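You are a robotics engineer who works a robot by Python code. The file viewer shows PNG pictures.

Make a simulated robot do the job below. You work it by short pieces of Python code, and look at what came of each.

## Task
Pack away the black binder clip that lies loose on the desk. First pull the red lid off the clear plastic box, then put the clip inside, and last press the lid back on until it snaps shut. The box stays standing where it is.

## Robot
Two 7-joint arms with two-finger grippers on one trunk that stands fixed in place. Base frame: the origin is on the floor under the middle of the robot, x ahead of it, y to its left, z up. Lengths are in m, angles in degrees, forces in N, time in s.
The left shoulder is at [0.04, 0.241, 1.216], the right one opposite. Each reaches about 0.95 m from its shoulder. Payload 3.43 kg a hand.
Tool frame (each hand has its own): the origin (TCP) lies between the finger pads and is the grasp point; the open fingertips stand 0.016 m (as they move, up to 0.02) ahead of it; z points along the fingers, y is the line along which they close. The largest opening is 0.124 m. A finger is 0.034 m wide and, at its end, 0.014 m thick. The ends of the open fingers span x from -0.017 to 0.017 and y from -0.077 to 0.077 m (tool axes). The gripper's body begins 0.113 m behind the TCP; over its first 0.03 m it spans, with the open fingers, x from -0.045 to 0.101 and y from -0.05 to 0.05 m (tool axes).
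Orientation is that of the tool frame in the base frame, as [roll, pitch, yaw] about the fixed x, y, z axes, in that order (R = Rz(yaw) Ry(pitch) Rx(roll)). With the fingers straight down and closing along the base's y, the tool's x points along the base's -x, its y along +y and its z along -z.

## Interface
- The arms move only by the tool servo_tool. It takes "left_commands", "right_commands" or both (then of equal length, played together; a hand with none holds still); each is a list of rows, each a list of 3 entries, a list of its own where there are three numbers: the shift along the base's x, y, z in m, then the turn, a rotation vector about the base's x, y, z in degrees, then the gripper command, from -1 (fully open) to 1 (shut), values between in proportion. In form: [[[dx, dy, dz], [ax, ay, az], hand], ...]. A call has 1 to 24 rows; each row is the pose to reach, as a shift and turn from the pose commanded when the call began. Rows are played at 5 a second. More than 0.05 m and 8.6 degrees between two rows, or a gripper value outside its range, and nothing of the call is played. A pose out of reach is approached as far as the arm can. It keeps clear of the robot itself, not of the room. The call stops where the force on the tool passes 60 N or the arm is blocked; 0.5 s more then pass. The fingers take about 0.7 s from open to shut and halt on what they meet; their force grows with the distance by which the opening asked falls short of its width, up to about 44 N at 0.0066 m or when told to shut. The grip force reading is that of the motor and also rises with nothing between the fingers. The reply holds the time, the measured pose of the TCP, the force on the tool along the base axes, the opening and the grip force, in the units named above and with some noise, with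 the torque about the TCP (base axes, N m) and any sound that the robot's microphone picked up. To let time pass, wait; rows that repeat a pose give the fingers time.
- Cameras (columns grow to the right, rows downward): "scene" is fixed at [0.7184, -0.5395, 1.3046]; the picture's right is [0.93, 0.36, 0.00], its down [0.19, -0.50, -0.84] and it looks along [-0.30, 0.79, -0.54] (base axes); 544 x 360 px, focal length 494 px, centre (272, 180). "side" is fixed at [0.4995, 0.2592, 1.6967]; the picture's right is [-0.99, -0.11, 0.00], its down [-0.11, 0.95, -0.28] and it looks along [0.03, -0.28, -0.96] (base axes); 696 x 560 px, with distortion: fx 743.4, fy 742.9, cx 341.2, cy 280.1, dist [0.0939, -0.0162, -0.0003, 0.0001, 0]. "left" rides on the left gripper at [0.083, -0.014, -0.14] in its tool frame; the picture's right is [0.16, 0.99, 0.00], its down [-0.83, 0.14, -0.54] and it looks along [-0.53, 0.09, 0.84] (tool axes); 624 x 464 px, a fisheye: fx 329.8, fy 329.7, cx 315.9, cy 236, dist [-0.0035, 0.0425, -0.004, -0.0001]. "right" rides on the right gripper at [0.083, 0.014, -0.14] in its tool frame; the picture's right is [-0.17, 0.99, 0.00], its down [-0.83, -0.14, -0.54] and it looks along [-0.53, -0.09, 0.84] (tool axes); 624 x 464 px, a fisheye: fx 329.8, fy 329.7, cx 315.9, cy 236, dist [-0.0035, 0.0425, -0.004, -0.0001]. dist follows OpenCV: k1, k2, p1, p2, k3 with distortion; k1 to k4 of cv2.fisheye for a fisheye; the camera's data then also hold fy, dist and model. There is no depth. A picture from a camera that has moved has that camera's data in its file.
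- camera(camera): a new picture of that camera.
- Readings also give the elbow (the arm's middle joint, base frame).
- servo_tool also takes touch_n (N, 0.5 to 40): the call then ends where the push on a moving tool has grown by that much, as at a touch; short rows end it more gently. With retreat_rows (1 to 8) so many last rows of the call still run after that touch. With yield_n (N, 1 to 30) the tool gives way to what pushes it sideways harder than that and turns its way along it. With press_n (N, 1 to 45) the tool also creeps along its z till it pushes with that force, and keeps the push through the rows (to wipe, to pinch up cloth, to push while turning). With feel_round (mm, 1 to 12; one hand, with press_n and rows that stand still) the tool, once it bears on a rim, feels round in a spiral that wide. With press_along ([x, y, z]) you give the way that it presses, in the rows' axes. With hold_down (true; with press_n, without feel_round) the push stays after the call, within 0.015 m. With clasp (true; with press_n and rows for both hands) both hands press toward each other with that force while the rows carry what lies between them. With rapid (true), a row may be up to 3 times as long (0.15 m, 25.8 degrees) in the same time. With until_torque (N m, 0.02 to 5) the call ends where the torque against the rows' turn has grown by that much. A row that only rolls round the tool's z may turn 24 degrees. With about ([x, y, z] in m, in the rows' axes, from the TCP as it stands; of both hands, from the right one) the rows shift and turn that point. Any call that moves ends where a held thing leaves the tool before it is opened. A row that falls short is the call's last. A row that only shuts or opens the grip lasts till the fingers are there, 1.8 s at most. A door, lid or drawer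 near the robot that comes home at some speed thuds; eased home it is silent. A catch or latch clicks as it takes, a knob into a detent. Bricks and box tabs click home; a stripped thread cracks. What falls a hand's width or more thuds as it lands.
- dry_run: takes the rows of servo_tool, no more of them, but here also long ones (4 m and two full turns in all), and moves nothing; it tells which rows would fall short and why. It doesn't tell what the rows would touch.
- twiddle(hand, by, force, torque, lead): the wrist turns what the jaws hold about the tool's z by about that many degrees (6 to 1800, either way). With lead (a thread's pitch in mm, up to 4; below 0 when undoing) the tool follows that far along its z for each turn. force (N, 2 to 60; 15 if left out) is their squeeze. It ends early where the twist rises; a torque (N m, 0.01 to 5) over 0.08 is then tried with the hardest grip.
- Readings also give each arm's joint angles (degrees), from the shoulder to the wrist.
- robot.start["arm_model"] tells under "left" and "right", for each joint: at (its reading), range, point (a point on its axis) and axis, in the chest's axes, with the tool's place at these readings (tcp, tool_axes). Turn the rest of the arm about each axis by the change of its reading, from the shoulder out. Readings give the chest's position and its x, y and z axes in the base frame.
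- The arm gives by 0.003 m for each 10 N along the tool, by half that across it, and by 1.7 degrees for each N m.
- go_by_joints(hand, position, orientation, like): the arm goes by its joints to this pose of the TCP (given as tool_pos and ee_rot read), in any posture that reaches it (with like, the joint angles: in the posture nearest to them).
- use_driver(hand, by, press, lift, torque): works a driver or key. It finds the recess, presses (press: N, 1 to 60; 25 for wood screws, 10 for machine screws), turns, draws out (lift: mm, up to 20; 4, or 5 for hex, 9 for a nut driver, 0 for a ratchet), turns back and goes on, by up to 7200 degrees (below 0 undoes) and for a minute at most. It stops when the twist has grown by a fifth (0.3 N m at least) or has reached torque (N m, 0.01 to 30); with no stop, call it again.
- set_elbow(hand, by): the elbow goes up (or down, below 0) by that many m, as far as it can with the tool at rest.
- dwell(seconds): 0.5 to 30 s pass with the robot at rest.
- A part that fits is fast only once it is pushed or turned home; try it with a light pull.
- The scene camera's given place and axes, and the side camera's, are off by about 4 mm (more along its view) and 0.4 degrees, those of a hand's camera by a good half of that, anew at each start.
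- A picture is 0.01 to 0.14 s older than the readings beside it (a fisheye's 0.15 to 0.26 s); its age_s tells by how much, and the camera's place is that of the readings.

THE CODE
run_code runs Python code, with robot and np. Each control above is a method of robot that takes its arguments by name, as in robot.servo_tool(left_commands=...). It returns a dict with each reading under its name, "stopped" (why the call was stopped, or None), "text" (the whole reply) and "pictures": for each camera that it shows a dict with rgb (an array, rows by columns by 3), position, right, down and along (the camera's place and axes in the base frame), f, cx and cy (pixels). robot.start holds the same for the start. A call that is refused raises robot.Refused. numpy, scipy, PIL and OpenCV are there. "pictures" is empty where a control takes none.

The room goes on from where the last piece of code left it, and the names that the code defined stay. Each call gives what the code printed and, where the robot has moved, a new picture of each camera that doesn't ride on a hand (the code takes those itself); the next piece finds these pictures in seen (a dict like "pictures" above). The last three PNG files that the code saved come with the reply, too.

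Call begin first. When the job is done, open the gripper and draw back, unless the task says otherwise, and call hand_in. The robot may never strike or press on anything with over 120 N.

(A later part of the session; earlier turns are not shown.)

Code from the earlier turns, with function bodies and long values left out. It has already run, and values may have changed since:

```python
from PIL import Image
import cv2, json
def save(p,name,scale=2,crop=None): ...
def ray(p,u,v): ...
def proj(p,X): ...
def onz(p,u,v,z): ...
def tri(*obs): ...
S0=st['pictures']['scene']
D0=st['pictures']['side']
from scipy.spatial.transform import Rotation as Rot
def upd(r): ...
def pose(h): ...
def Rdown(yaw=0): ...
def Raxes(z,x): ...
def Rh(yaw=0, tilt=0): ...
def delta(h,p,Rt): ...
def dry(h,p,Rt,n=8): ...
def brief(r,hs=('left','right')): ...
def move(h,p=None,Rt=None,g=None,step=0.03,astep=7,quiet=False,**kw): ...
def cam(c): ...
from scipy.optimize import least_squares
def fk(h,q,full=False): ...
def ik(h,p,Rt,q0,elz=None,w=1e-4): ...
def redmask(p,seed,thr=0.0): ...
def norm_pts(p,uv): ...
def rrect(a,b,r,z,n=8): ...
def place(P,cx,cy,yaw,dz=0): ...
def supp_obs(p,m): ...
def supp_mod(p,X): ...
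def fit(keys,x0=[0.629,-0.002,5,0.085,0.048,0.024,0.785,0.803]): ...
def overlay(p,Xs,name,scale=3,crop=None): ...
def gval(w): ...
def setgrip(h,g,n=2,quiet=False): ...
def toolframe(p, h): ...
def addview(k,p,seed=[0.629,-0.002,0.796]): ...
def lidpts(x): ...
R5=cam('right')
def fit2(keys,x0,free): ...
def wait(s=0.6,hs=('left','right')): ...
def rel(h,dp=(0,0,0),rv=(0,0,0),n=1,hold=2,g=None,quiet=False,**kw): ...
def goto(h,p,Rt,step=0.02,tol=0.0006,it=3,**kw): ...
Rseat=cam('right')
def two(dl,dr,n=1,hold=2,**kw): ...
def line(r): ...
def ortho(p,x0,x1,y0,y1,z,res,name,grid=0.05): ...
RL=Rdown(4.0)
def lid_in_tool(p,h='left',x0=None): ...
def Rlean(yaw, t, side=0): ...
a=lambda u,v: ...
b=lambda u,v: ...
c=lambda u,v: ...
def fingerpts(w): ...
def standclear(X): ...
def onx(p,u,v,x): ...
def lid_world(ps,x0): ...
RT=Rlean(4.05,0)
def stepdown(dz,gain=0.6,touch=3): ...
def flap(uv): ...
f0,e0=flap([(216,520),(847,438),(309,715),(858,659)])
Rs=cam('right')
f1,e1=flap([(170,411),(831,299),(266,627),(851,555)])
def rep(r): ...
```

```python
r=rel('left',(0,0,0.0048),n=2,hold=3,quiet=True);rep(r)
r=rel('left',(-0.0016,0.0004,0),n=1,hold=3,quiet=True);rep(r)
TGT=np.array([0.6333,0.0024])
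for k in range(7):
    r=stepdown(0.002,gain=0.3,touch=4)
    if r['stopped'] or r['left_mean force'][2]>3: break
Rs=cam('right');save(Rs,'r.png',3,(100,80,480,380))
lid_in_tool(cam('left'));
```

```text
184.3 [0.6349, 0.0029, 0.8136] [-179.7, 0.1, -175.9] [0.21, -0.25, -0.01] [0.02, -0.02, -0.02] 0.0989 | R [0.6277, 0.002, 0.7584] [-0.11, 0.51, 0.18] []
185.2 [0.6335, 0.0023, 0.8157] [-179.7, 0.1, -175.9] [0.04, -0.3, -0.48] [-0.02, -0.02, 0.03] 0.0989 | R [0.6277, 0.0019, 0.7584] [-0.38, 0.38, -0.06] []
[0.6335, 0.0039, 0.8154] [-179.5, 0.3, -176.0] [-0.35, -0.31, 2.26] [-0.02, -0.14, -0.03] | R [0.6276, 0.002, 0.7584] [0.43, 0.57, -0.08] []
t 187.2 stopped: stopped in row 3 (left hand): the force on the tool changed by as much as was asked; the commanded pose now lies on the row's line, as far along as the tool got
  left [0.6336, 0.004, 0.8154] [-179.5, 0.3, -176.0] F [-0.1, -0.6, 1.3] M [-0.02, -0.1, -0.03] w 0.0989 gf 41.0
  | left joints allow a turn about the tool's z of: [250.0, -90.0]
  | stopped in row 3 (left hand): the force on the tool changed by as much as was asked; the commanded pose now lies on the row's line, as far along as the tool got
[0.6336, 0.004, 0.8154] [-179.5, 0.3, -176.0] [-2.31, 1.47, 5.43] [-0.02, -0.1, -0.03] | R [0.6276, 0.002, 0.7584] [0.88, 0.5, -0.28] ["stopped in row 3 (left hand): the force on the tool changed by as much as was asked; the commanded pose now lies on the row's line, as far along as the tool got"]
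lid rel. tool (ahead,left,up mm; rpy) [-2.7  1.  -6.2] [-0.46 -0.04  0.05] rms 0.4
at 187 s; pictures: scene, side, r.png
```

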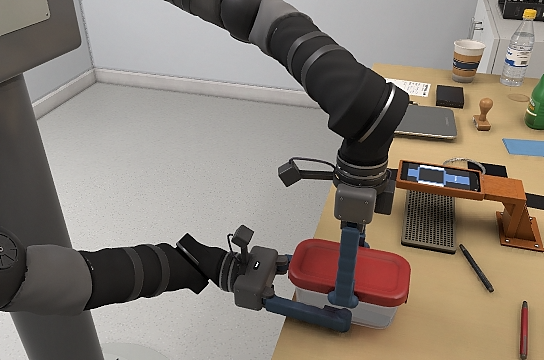

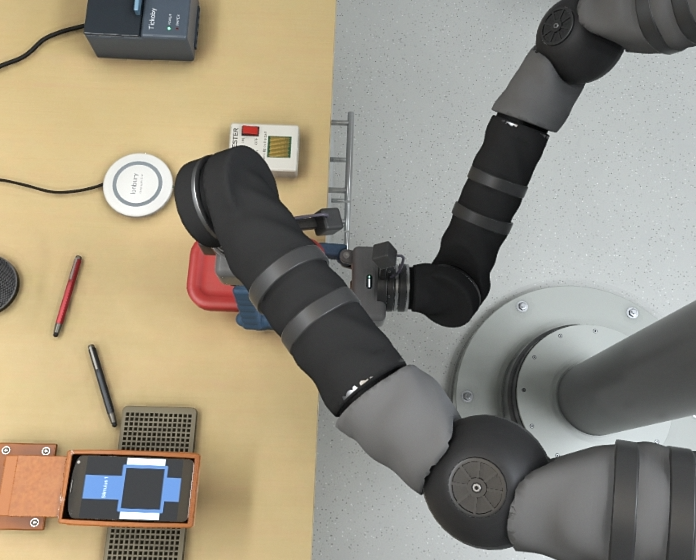

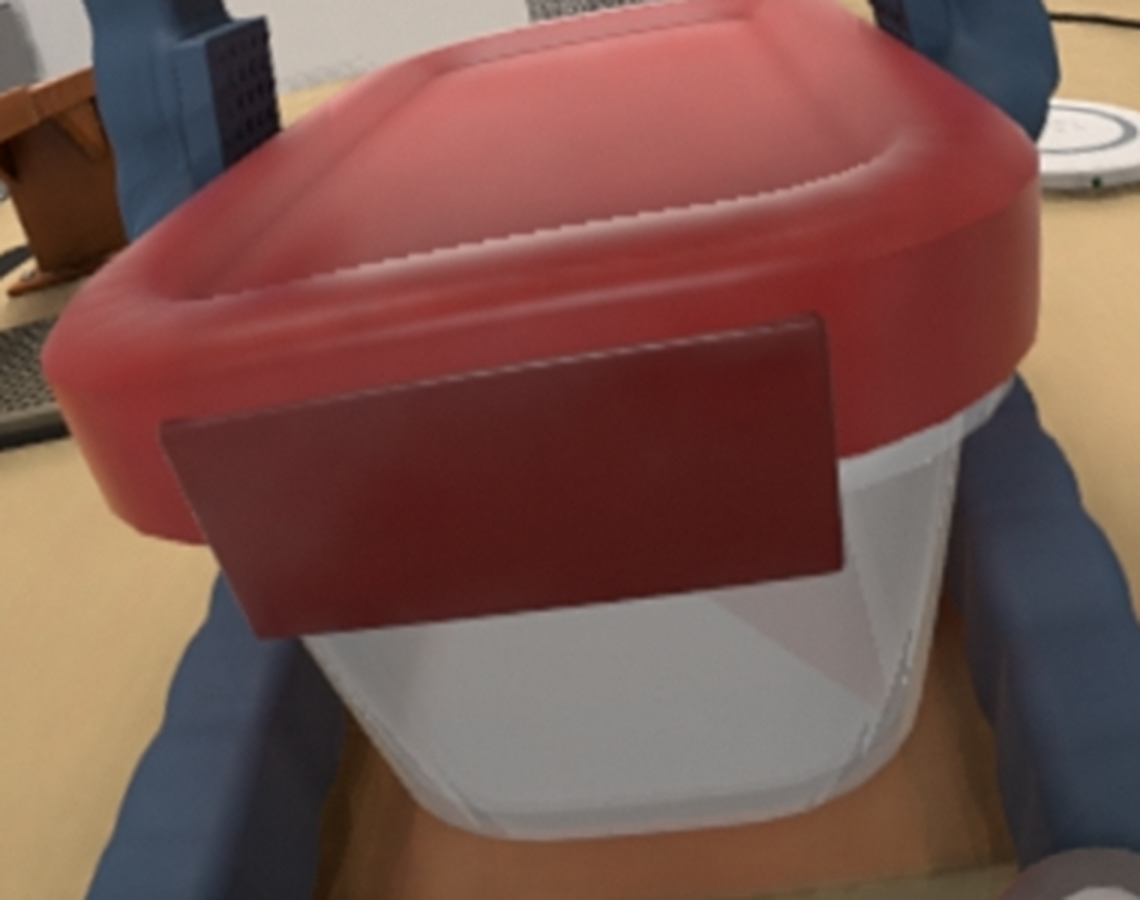

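```python
f1,e1=flap([(159,425),(822,312),(257,640),(845,570)]);print((f1-f0)*1000,e1)
r=rel('left',(0,0,0.0012),n=1,hold=2,quiet=True);rep(r)
TGT=np.array([0.6342,0.0023])
for k in range(4):
    p,Rm=pose('left');e=TGT-p[:2];rv=np.degrees((RT*Rm.inv()).as_rotvec())
    if np.abs(e).max()<0.0004 and np.abs(rv).max()<0.35: break
    r=rel('left',(0.45*e[0],0.45*e[1],0),0.4*rv,n=1,hold=3,quiet=True);rep(r)
for k in range(6):
    r=rel('left',(0,0,-0.0015),n=1,hold=3,quiet=True);rep(r)
    if r['left_mean force'][2]>4: break
```

```text
[-0.269   0.9477 10.2166] [-1.   0.6  1.2  2.  -0.2 -1.7 -0.3 -1.4]
187.9 [0.6335, 0.0044, 0.8157] [-179.5, 0.3, -176.0] [-0.19, 0.13, -0.57] [-0.01, -0.03, 0.02] 0.0989 | R [0.6277, 0.002, 0.7584] [0.12, -0.37, -0.06] []
188.8 [0.6332, 0.0019, 0.8171] [-179.5, 0.3, -176.0] [0.24, -0.04, 0.1] [0.03, 0.02, 0.03] 0.0989 | R [0.6277, 0.002, 0.7584] [0.34, 0.14, 0.35] []
189.7 [0.6344, 0.0033, 0.817] [-179.9, 0.1, -176.0] [0.28, 0.33, -0.37] [0.02, 0.03, -0.02] 0.0989 | R [0.6277, 0.002, 0.7584] [-0.01, -0.35, 0.03] []
190.6 [0.6331, 0.0026, 0.8164] [-179.9, 0.1, -176.0] [-0.03, 0.19, -0.07] [0.01, -0.01, 0.01] 0.0989 | R [0.6277, 0.002, 0.7584] [0.11, -0.25, 0.11] []
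191.5 [0.6337, 0.0014, 0.8154] [-179.9, 0.1, -176.0] [-0.04, 0.17, -0.85] [0.03, -0.01, -0.03] 0.0989 | R [0.6277, 0.002, 0.7584] [0.21, 0.06, 0.11] []
192.4 [0.6348, 0.003, 0.8142] [-179.9, 0.1, -176.0] [-0.01, -0.05, -0.26] [0.0, -0.02, 0.01] 0.0989 | R [0.6277, 0.002, 0.7584] [0.11, 0.18, 0.01] []
193.3 [0.6352, 0.0023, 0.8138] [-179.8, -0.3, -176.1] [-1.46, 0.44, 3.01] [-0.06, 0.23, 0.0] 0.0989 | R [0.6278, 0.0019, 0.7584] [0.57, -0.21, -0.22] []
194.2 [0.6351, 0.0023, 0.8134] [-179.7, -0.5, -176.0] [-0.39, 0.16, 5.63] [-0.12, 0.38, 0.02] 0.0989 | R [0.6278, 0.0019, 0.7584] [0.99, -0.62, -0.29] []
at 194 s; pictures: scene, side
```

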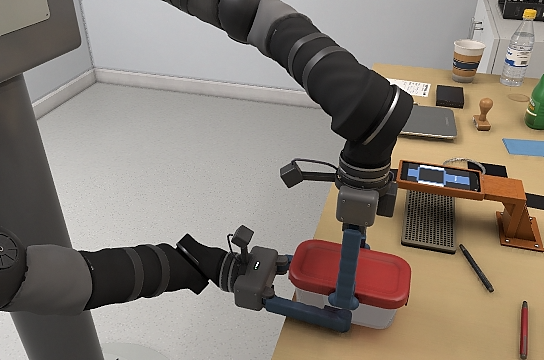

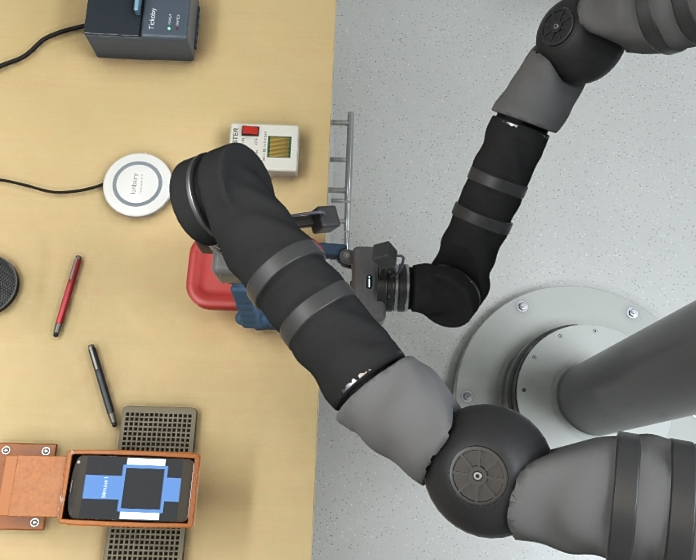

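```python
for k in range(6):
    r=rel('left',(-0.001,-0.0001,0),n=1,hold=3,quiet=True);rep(r)
    if r['left_tool_pos'][2]<0.8118 or abs(r['left_mean force'][0])>5: break
Rs=cam('right');save(Rs,'r.png',3,(100,80,480,380))
lid_in_tool(cam('left'));
```

```text
195.1 [0.6349, 0.0025, 0.8133] [-179.6, -0.5, -175.9] [0.5, -1.02, 5.96] [-0.17, 0.37, 0.04] 0.0989 | R [0.6277, 0.002, 0.7585] [0.4, -0.19, -0.03] []
196.0 [0.6323, 0.003, 0.8108] [180.0, 0.2, -176.1] [0.59, -0.56, 0.52] [-0.03, -0.02, 0.0] 0.0989 | R [0.6274, 0.0022, 0.7584] [-0.92, 0.42, -0.02] []
lid rel. tool (ahead,left,up mm; rpy) [-2.8  1.  -6.3] [-0.48 -0.07  0.01] rms 0.41
at 196 s; pictures: scene, side, r.png
```

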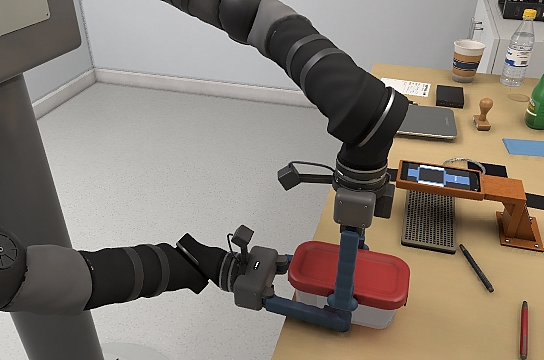

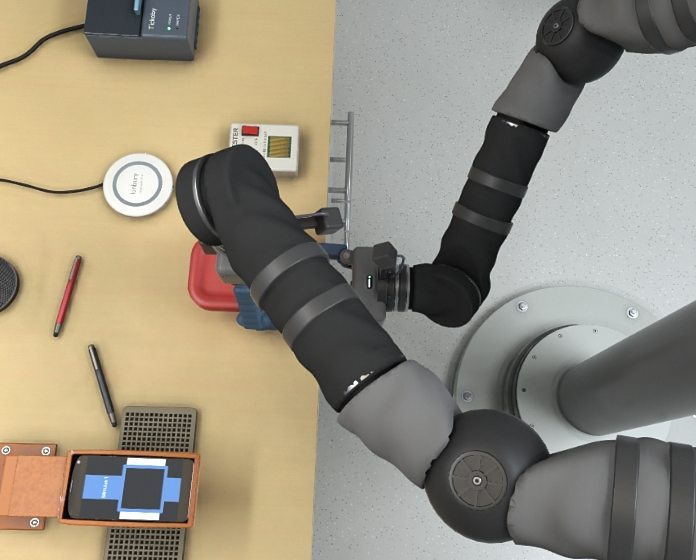

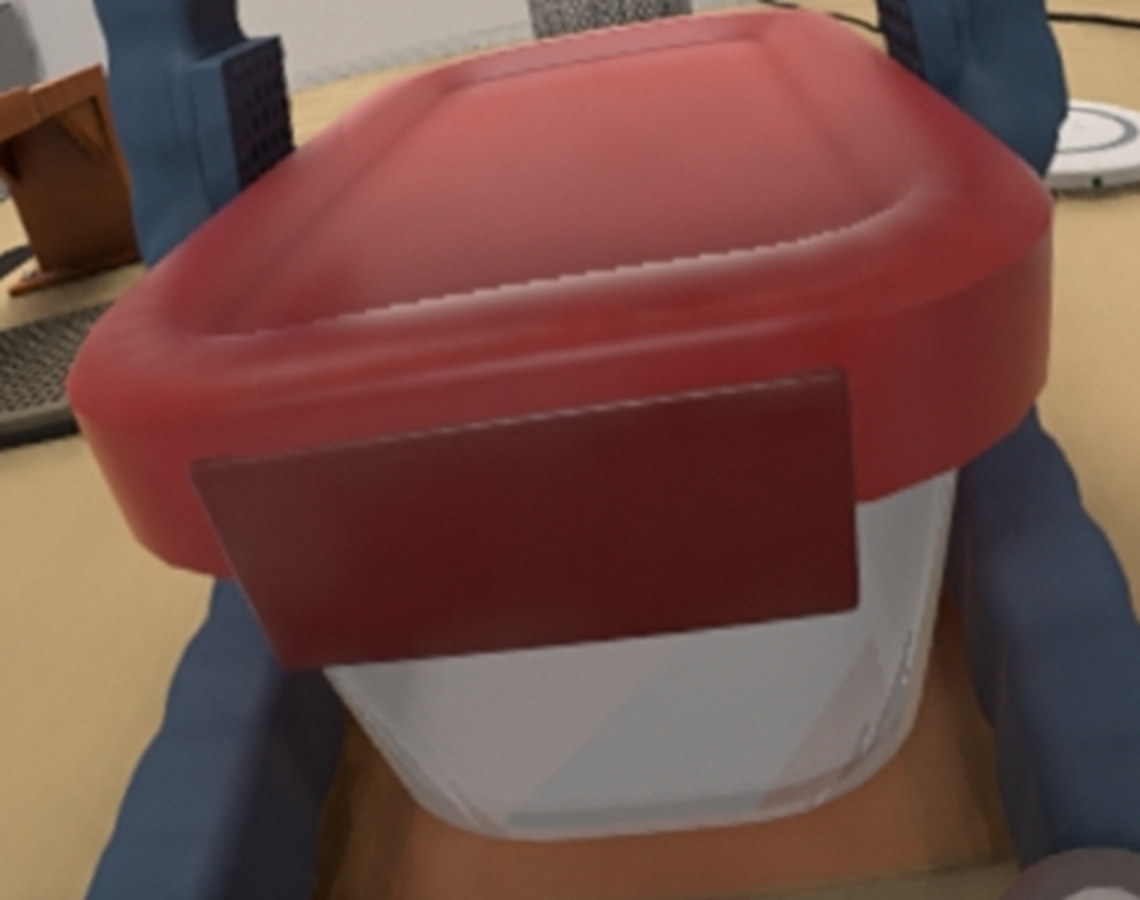

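```python
r=rel('left',(0.0006,0,-0.0015),n=1,hold=3,quiet=True);rep(r)
for k in range(14):
    r=rel('left',(0,0,-0.0015),n=1,hold=3,quiet=True);rep(r)
    if r['stopped'] or r['left_mean force'][2]>24 or any(w in r['text'].lower() for w in ('click','snap','sound')): break
Rs=cam('right');save(Rs,'r.png',3,(100,80,480,380))
lid_in_tool(cam('left'));
```

```text
196.9 [0.6344, 0.0021, 0.8102] [180.0, 0.2, -176.1] [0.8, -0.78, -0.12] [-0.02, -0.07, -0.02] 0.0989 | R [0.6275, 0.0021, 0.7584] [-0.68, 0.79, 0.03] []
197.8 [0.6343, 0.0024, 0.8089] [180.0, 0.2, -176.1] [0.9, -0.56, -0.23] [0.02, -0.02, 0.05] 0.0989 | R [0.6275, 0.002, 0.7584] [-0.55, 0.95, 0.14] []
198.8 [0.6336, 0.0023, 0.8066] [-179.9, 0.2, -176.1] [0.59, -1.19, 0.16] [-0.06, 0.01, 0.01] 0.0989 | R [0.6274, 0.0024, 0.7584] [-0.75, 0.9, 0.29] []
199.7 [0.6335, 0.0039, 0.8066] [-179.9, 0.2, -176.1] [0.46, -0.96, -0.14] [-0.02, -0.01, 0.02] 0.0989 | R [0.6275, 0.0021, 0.7584] [-0.81, 1.29, -0.21] []
200.6 [0.633, 0.0027, 0.8053] [180.0, 0.3, -176.0] [-0.2, -0.96, 3.32] [0.04, 0.08, 0.07] 0.0989 | R [0.6276, 0.0021, 0.7584] [0.02, 1.01, -0.05] ['heard: snap']
lid rel. tool (ahead,left,up mm; rpy) [-2.7  1.2 -5.9] [-0.95  0.23  0.27] rms 0.42
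at 201 s; pictures: scene, side, r.png
```

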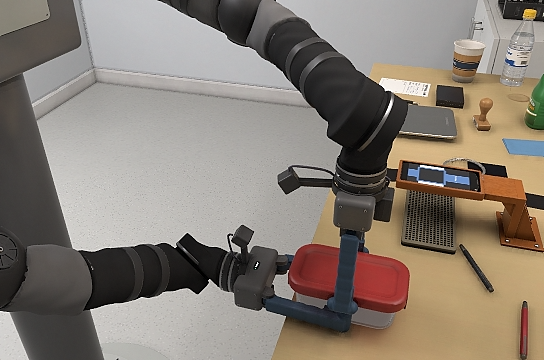

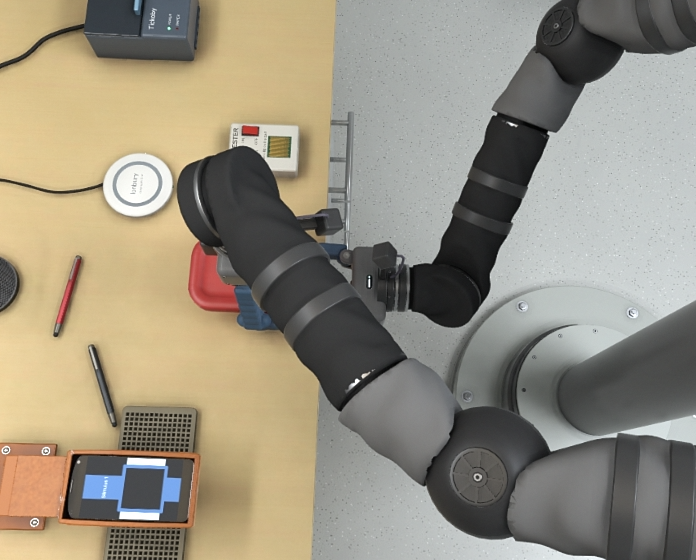

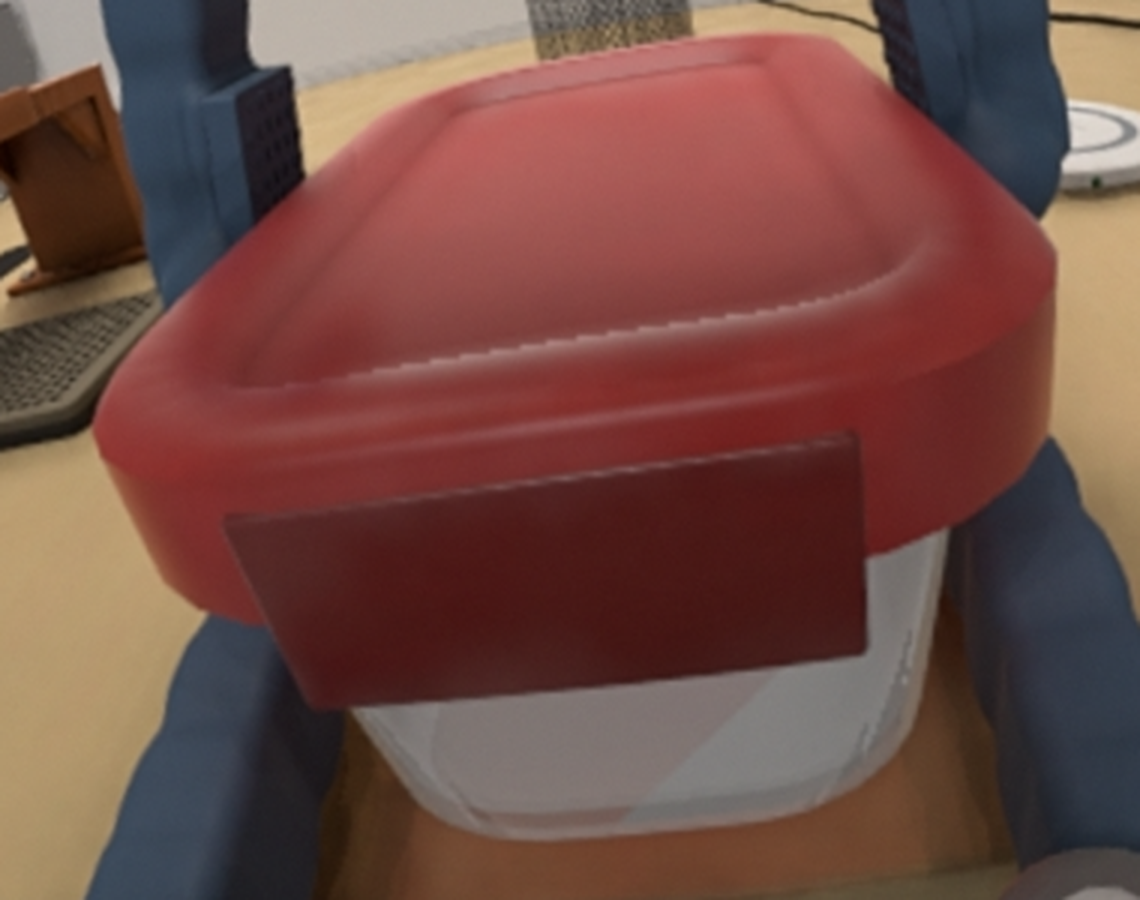

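```python
for k in range(6):
    r=rel('left',(0,0,-0.0015),n=1,hold=3,quiet=True);rep(r)
    if r['stopped'] or r['left_mean force'][2]>14: break
nd=k+1
r=rel('left',(0,0,0.0015*nd-0.0005),n=3,hold=3,quiet=True);rep(r)
r=setgrip('left',gval(0.101),3,True);rep(r)
r=setgrip('left',gval(0.122),3,True);rep(r)
r=rel('left',(0,0,0.07),n=7,hold=3,quiet=True,touch_n=4);rep(r)
Rs=cam('right');save(Rs,'r.png',3,(100,80,480,380))
Lf=cam('left');save(Lf,'l.png',1.5);lid_world([Lf],[0.632,0.002,0.80]);
```

```text
201.5 [0.633, 0.0027, 0.8053] [180.0, 0.3, -176.1] [-0.28, -1.35, 6.08] [0.04, -0.19, 0.01] 0.0989 | R [0.6276, 0.0021, 0.7584] [0.32, 0.88, -0.12] []
202.4 [0.633, 0.0026, 0.8053] [180.0, 0.3, -176.1] [-0.98, -0.68, 8.59] [0.05, -0.07, 0.0] 0.0989 | R [0.6277, 0.0021, 0.7583] [0.38, 0.6, 0.14] []
203.3 [0.6331, 0.0026, 0.8052] [180.0, 0.3, -176.1] [-1.93, -0.26, 13.05] [0.0, -0.07, -0.01] 0.0989 | R [0.6277, 0.002, 0.7583] [0.87, 0.66, 0.27] []
204.2 [0.6331, 0.0026, 0.8052] [180.0, 0.3, -176.1] [-0.14, 0.47, 14.45] [0.04, 0.09, 0.02] 0.0989 | R [0.6278, 0.002, 0.7583] [1.18, 0.2, -0.22] []
205.5 [0.6326, 0.0028, 0.8053] [180.0, 0.3, -176.0] [2.04, -1.1, 4.19] [-0.06, -0.06, -0.04] 0.0989 | R [0.6272, 0.0023, 0.7584] [-0.96, 0.12, -0.16] []
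206.7 [0.6327, 0.0029, 0.8052] [180.0, 0.3, -176.0] [0.16, -0.27, 0.11] [0.01, 0.0, 0.0] 0.1012 | R [0.6278, 0.0018, 0.7584] [-0.83, 0.13, 0.34] []
207.7 [0.6327, 0.0028, 0.8052] [180.0, 0.3, -176.0] [-0.01, 0.09, 0.04] [-0.01, 0.0, 0.01] 0.1224 | R [0.6277, 0.0019, 0.7584] [0.06, -0.25, 0.25] []
211.3 [0.6345, 0.004, 0.8734] [-179.9, -0.1, -175.9] [0.08, -0.17, 0.27] [-0.01, 0.03, 0.01] 0.1224 | R [0.6277, 0.002, 0.7584] [-0.02, -0.05, 0.22] []
lid [ 0.6326  0.0035  0.7979 -0.6395  0.2133  4.2559] rms 0.34
at 211 s; pictures: scene, side, r.png, l.png
```

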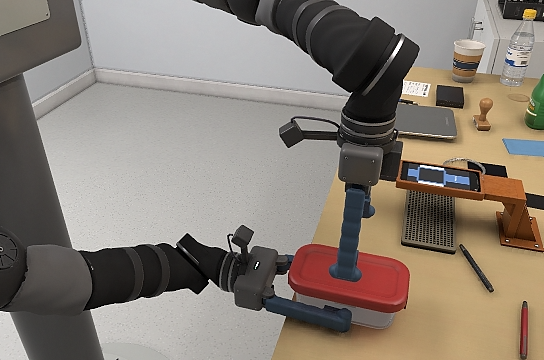

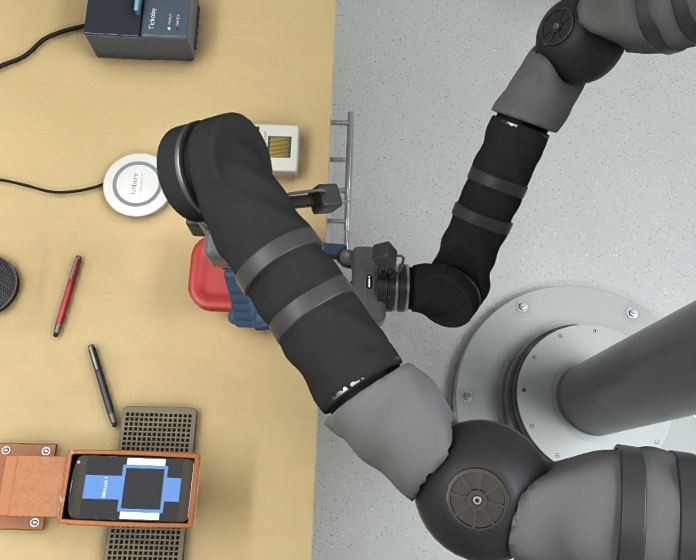

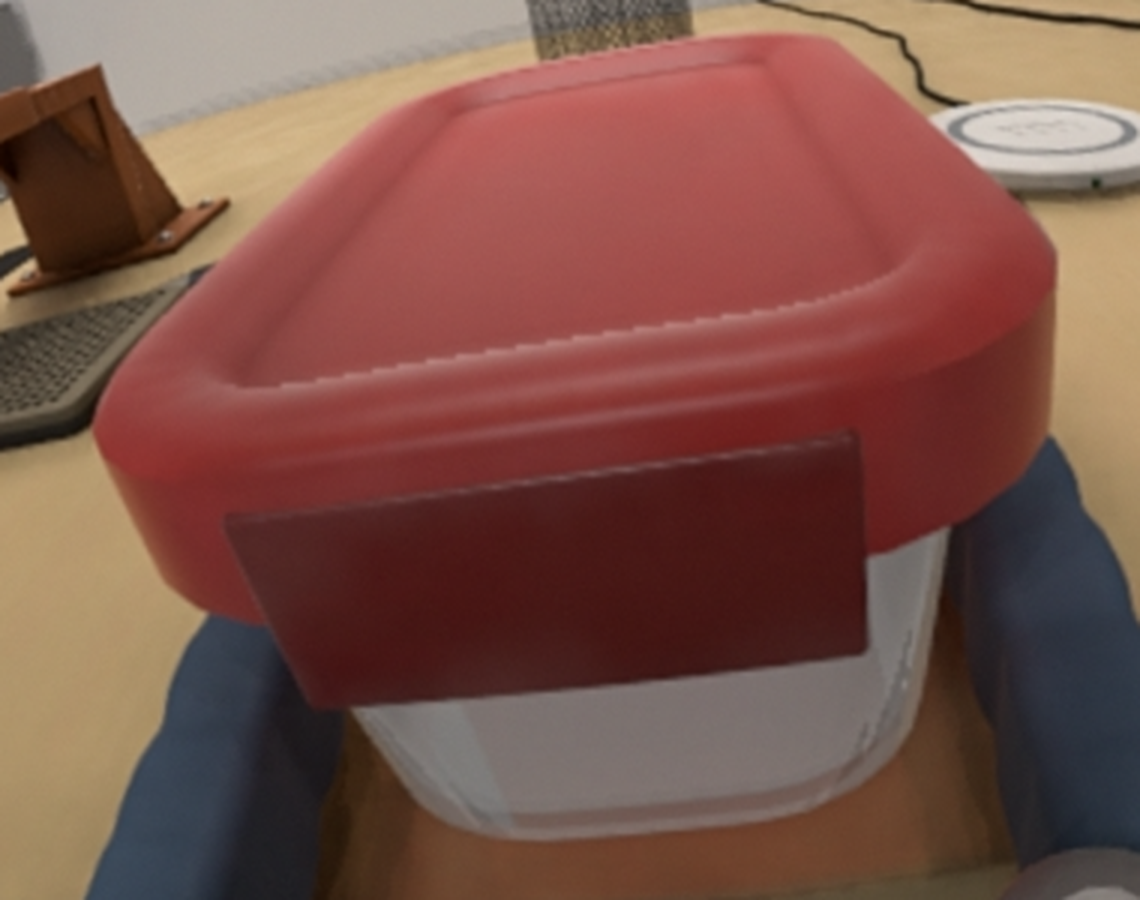

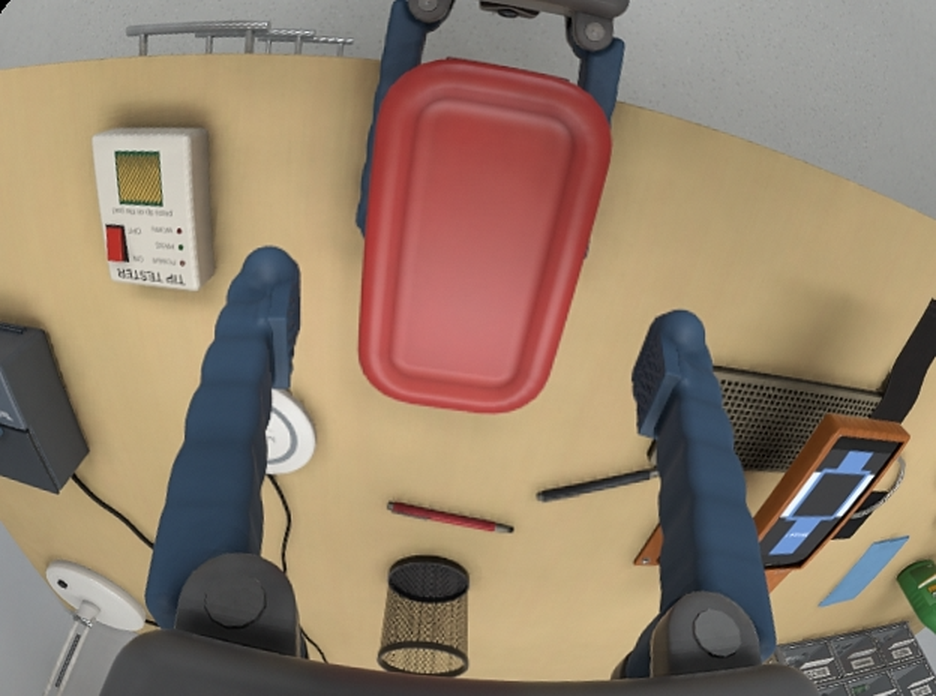

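```python
def shift(a,b,box):
    g=lambda p:cv2.GaussianBlur(np.asarray(p['rgb']).astype(np.float32)[box[1]:box[3],box[0]:box[2]],(0,0),0.8)
    f=lambda im:((im[...,0]-im[...,1])/(im.sum(2)+10)).astype(np.float32)
    W=np.eye(2,3,dtype=np.float32);cc,W=cv2.findTransformECC(f(g(a)),f(g(b)),W,cv2.MOTION_TRANSLATION);return np.round(W[:,2],2)
for nm,p in (('Rseat',Rseat),('now',Rs)):
    print(nm,'flap right corner',shift(R5,p,(365,270,410,312)),'left',shift(R5,p,(185,295,230,325)),'far edge',shift(R5,p,(300,84,400,106)))
r=setgrip('right',gval(0.082),3,True);rep(r)
r=setgrip('right',-1,3,True);rep(r)
u=np.array([np.cos(np.radians(4.5)),np.sin(np.radians(4.5)),0])
r=rel('right',-0.125*u+[0,0,0.001],n=20,hold=2,touch_n=4)
Rf=cam('right');save(Rf,'r.png',4,(190,60,430,260))
```

```text
Rseat flap right corner [-2.35  1.08] left [-1.33  1.05] far edge [-1.85  0.31]
now flap right corner [ 1.36 -1.3 ] left [ 0.31 -0.26] far edge [-0.99 -0.16]
212.5 [0.6345, 0.0037, 0.8734] [-179.9, -0.2, -175.9] [0.03, -0.04, 0.01] [0.03, -0.03, -0.02] 0.1224 | R [0.6277, 0.002, 0.7583] [0.0, 0.26, -0.06] []
213.7 [0.6345, 0.0037, 0.8733] [-179.9, -0.2, -175.9] [0.08, -0.11, -0.12] [-0.02, 0.03, 0.07] 0.1224 | R [0.6277, 0.002, 0.7583] [0.29, 0.1, 0.11] []
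t 219.3 stopped: None
  right [0.5027, -0.008, 0.7595] [155.7, -89.8, 29.1] F [0.8, 0.8, 0.2] M [0.0, -0.02, -0.03] w 0.1238 gf 0.1
  | right joints allow a turn about the tool's z of: [230.0, -180.0]
at 219 s; pictures: scene, side, r.png
```

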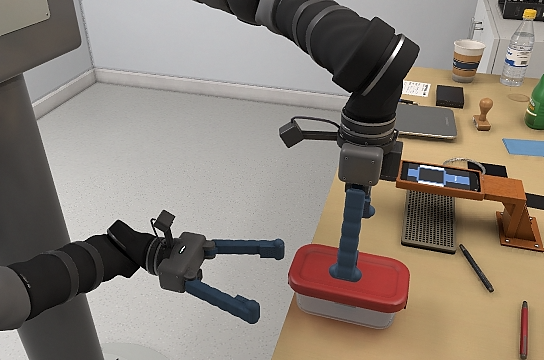

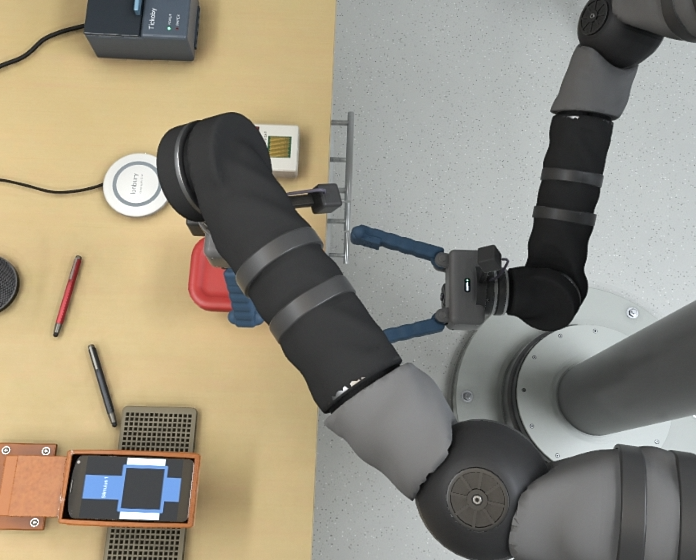

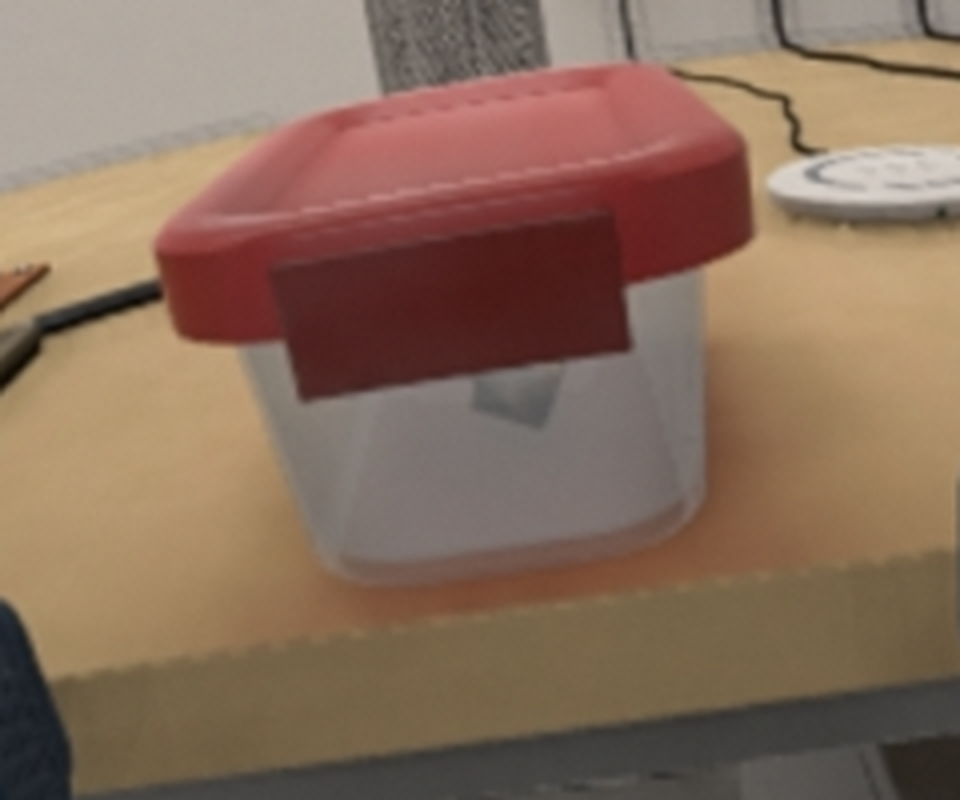

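```python
r=rel('right',0.065*u,n=10,hold=3,touch_n=3,quiet=True)
goto('left',[0.633,0.0032,0.83],RT,step=0.015,it=1)
r=goto('left',[0.633,0.0032,0.804],RT,step=0.004,it=1,touch_n=3)
r=setgrip('left',gval(0.107),3,True);rep(r)
T=[cam('right')]
for dy in (0.003,0.003,-0.004,-0.004,-0.004):
    r=rel('left',(0,dy,0),n=3,hold=3,quiet=True,touch_n=2.5);rep(r);T.append(cam('right'))
for i in (0,2,5): save(T[i],'t%d.png'%i,4,(170,70,450,310))
```

```text
t 224.9 stopped: None
  left [0.6325, 0.0024, 0.8305] [179.9, 0.3, -175.9] F [0.2, -0.9, -0.5] M [0.0, 0.02, 0.01] w 0.1224 gf 0.1
  | left joints allow a turn about the tool's z of: [250.0, -90.0]
t 228.1 stopped: None
  left [0.6355, 0.0023, 0.8056] [-179.9, -0.3, -175.9] F [-0.3, 0.1, 0.1] M [-0.03, 0.04, 0.0] w 0.1224 gf 0.1
  | left joints allow a turn about the tool's z of: [250.0, -90.0]
229.1 [0.6353, 0.0022, 0.8056] [-180.0, 0.3, -175.9] [0.17, 0.08, -0.02] [-0.05, -0.03, -0.03] 0.1071 | R [0.5668, -0.003, 0.7602] [0.08, -0.02, -0.09] []
230.5 [0.6347, 0.0059, 0.805] [-180.0, 0.3, -175.9] [0.29, -0.48, 0.16] [0.01, 0.01, -0.01] 0.1071 | R [0.5668, -0.003, 0.7602] [0.19, -0.3, 0.19] []
231.9 [0.6325, 0.0088, 0.8044] [-180.0, 0.3, -175.9] [-0.09, -0.37, 0.28] [-0.04, 0.0, -0.03] 0.1071 | R [0.5668, -0.003, 0.7602] [0.38, -0.26, -0.3] []
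233.3 [0.6342, 0.006, 0.8035] [-180.0, 0.3, -175.9] [0.0, 0.03, 0.0] [0.01, -0.01, 0.05] 0.1071 | R [0.5668, -0.003, 0.7602] [0.24, 0.11, 0.11] []
234.7 [0.6336, 0.0007, 0.8042] [-180.0, 0.3, -175.9] [0.06, 0.65, 0.5] [0.02, -0.01, 0.02] 0.1071 | R [0.5668, -0.0029, 0.7602] [-0.3, -0.19, -0.08] []
236.1 [0.6319, -0.004, 0.8037] [-180.0, 0.3, -175.9] [-0.09, 0.22, 0.37] [0.02, -0.03, 0.0] 0.1071 | R [0.5668, -0.003, 0.7602] [0.12, 0.24, -0.06] []
at 236 s; pictures: scene, side, t0.png, t2.png, t5.png
```

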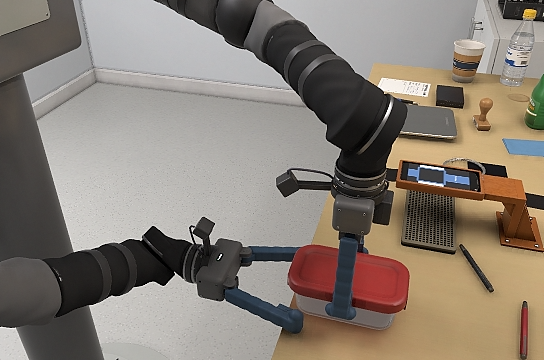

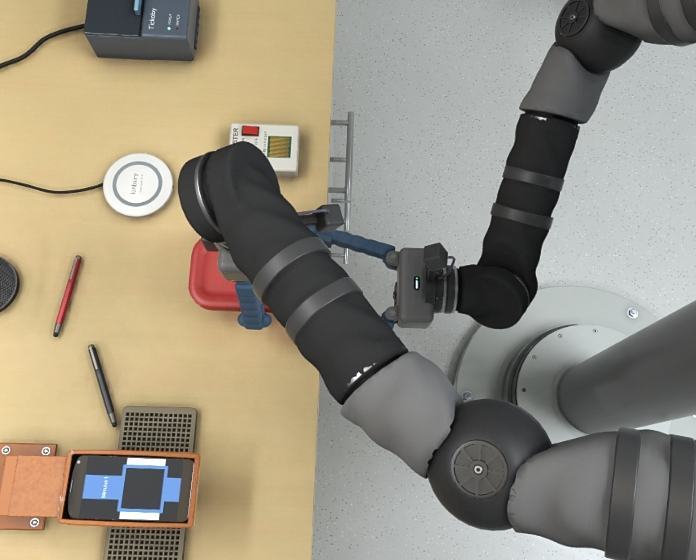

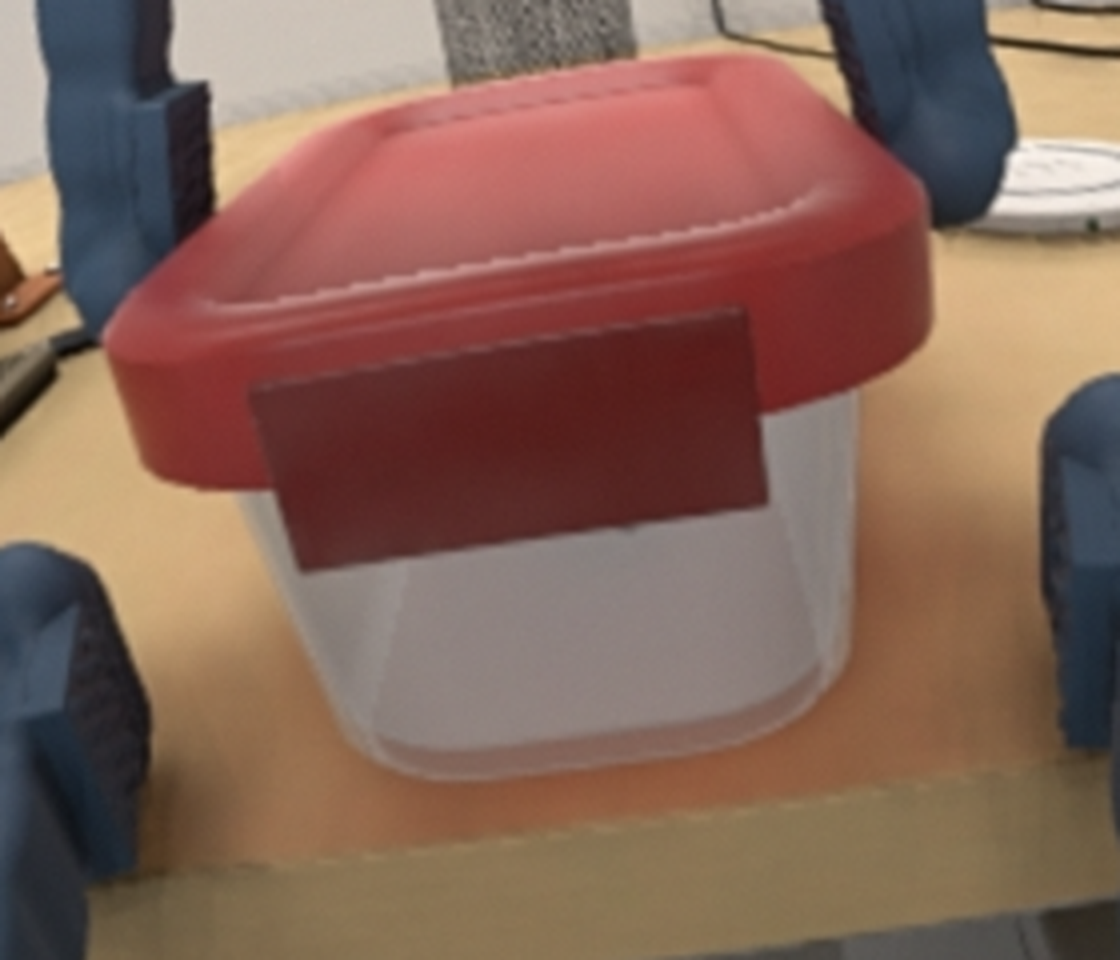

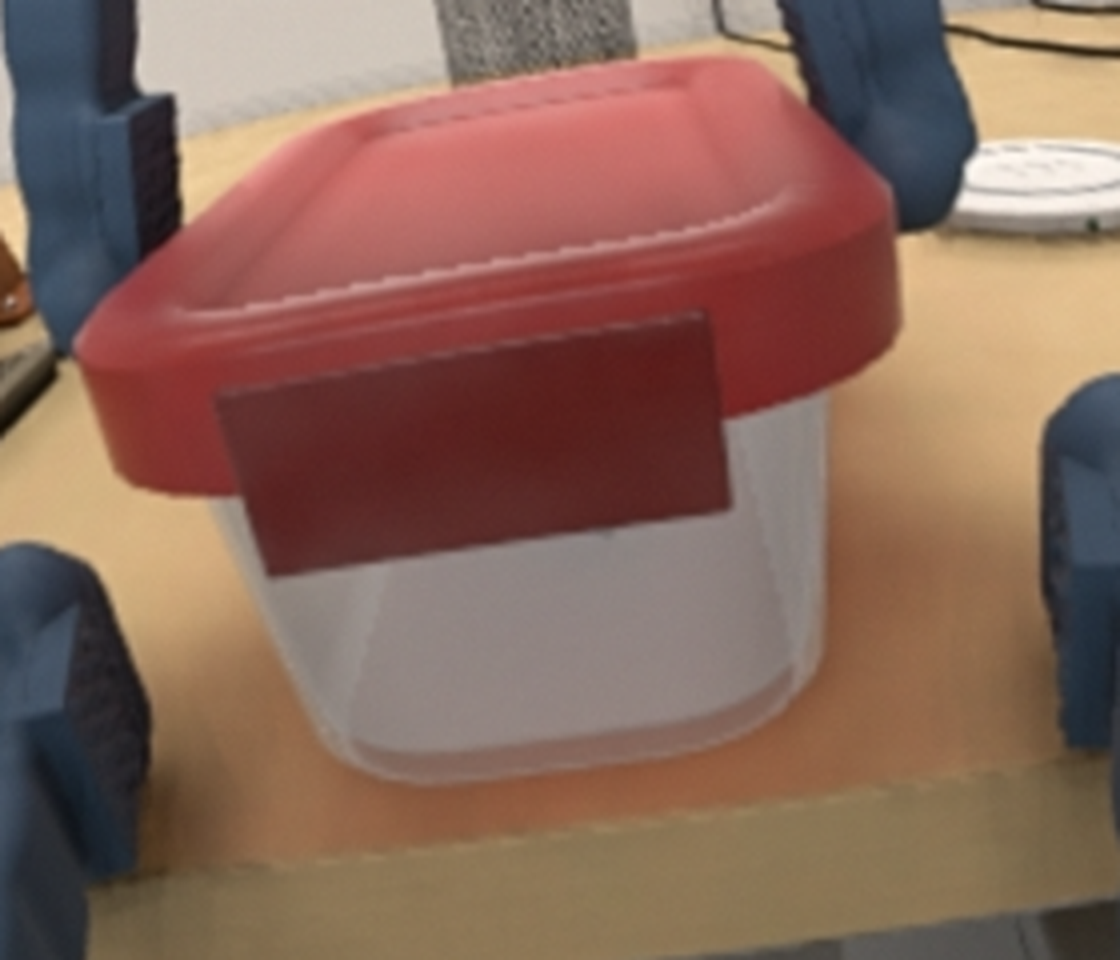

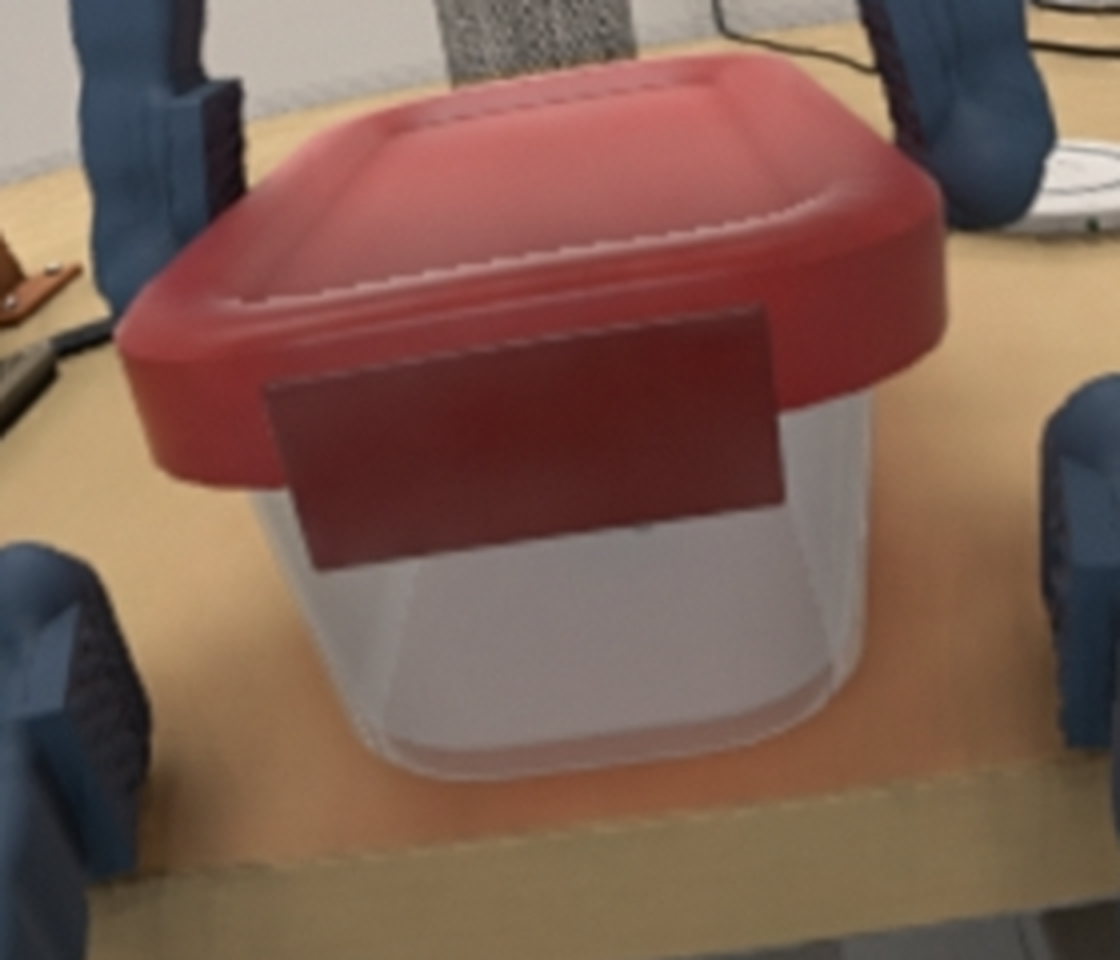

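```python
r=rel('left',(0,0.004,0),n=2,hold=4,g=-1,quiet=True);rep(r)
r=rel('left',(0,0,0.08),n=8,hold=1,quiet=True,touch_n=4);rep(r)
r=rel('right',-0.085*u+[0,0,0.001],n=12,hold=1,touch_n=4,quiet=True);rep(r)
goto('left',[0.54,0.33,1.02],RL,step=0.03,it=0)
save(cam('right'),'r.png',4,(190,60,430,260))
goto('right',[0.45,-0.08,0.88],Rh(5,5),step=0.02,it=0)
wait(1.0)
Sf=cam('scene');Df=cam('side')
Image.fromarray(np.hstack([np.asarray(D0['rgb']),np.asarray(Df['rgb'])]).astype(np.uint8)).save('a.png')
Image.fromarray(np.hstack([np.asarray(S0['rgb'])[:,260:],np.asarray(Sf['rgb'])[:,260:]]).astype(np.uint8)).resize((1420,900),Image.LANCZOS).save('b.png')
for p in (D0,Df): lid_world([p],[0.632,0.0,0.80])
```

```text
237.4 [0.6334, 0.0001, 0.804] [-180.0, 0.3, -175.9] [-0.15, -0.2, -0.22] [-0.01, -0.01, 0.01] 0.1241 | R [0.5668, -0.003, 0.7602] [-0.22, 0.04, 0.15] []
241.1 [0.634, 0.0001, 0.8839] [-180.0, 0.3, -175.9] None [-0.02, -0.03, 0.01] 0.1241 | R [0.5668, -0.003, 0.7602] None []
245.0 [0.6334, 0.0002, 0.8835] [-180.0, 0.3, -175.9] None [-0.01, 0.0, -0.03] 0.1241 | R [0.4832, -0.0093, 0.7596] None []
t 248.3 stopped: None
  left [0.5384, 0.33, 1.0191] [-179.9, -0.1, -176.4] F [-0.2, -0.2, -0.1] M [0.0, 0.02, 0.02] w 0.1241 gf 0.0
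  | left joints allow a turn about the tool's z of: [280.0, -90.0]
t 250.6 stopped: None
  right [0.4509, -0.081, 0.8809] [177.1, -85.0, 7.9] F [0.0, -0.4, -0.6] M [0.01, 0.01, -0.01] w 0.1238 gf 0.1
  | right joints allow a turn about the tool's z of: [310.0, -190.0]
t 251.6 stopped: None
  left [0.5386, 0.3298, 1.019] [-179.9, -0.2, -176.4] F [-0.6, -0.7, -0.3] M [0.0, 0.0, -0.01] w 0.1241 gf 0.0
  right [0.4508, -0.0808, 0.8807] [177.3, -85.0, 7.7] F [0.3, -0.5, 0.0] M [0.02, -0.01, 0.0] w 0.1238 gf 0.0
lid [ 0.636  -0.0051  0.7776  0.9443 -0.2193  4.4228] rms 0.36
lid [ 0.6366 -0.004   0.7773  0.0559 -0.33    4.1057] rms 0.43
at 252 s; pictures: scene, side, r.png, a.png, b.png
```

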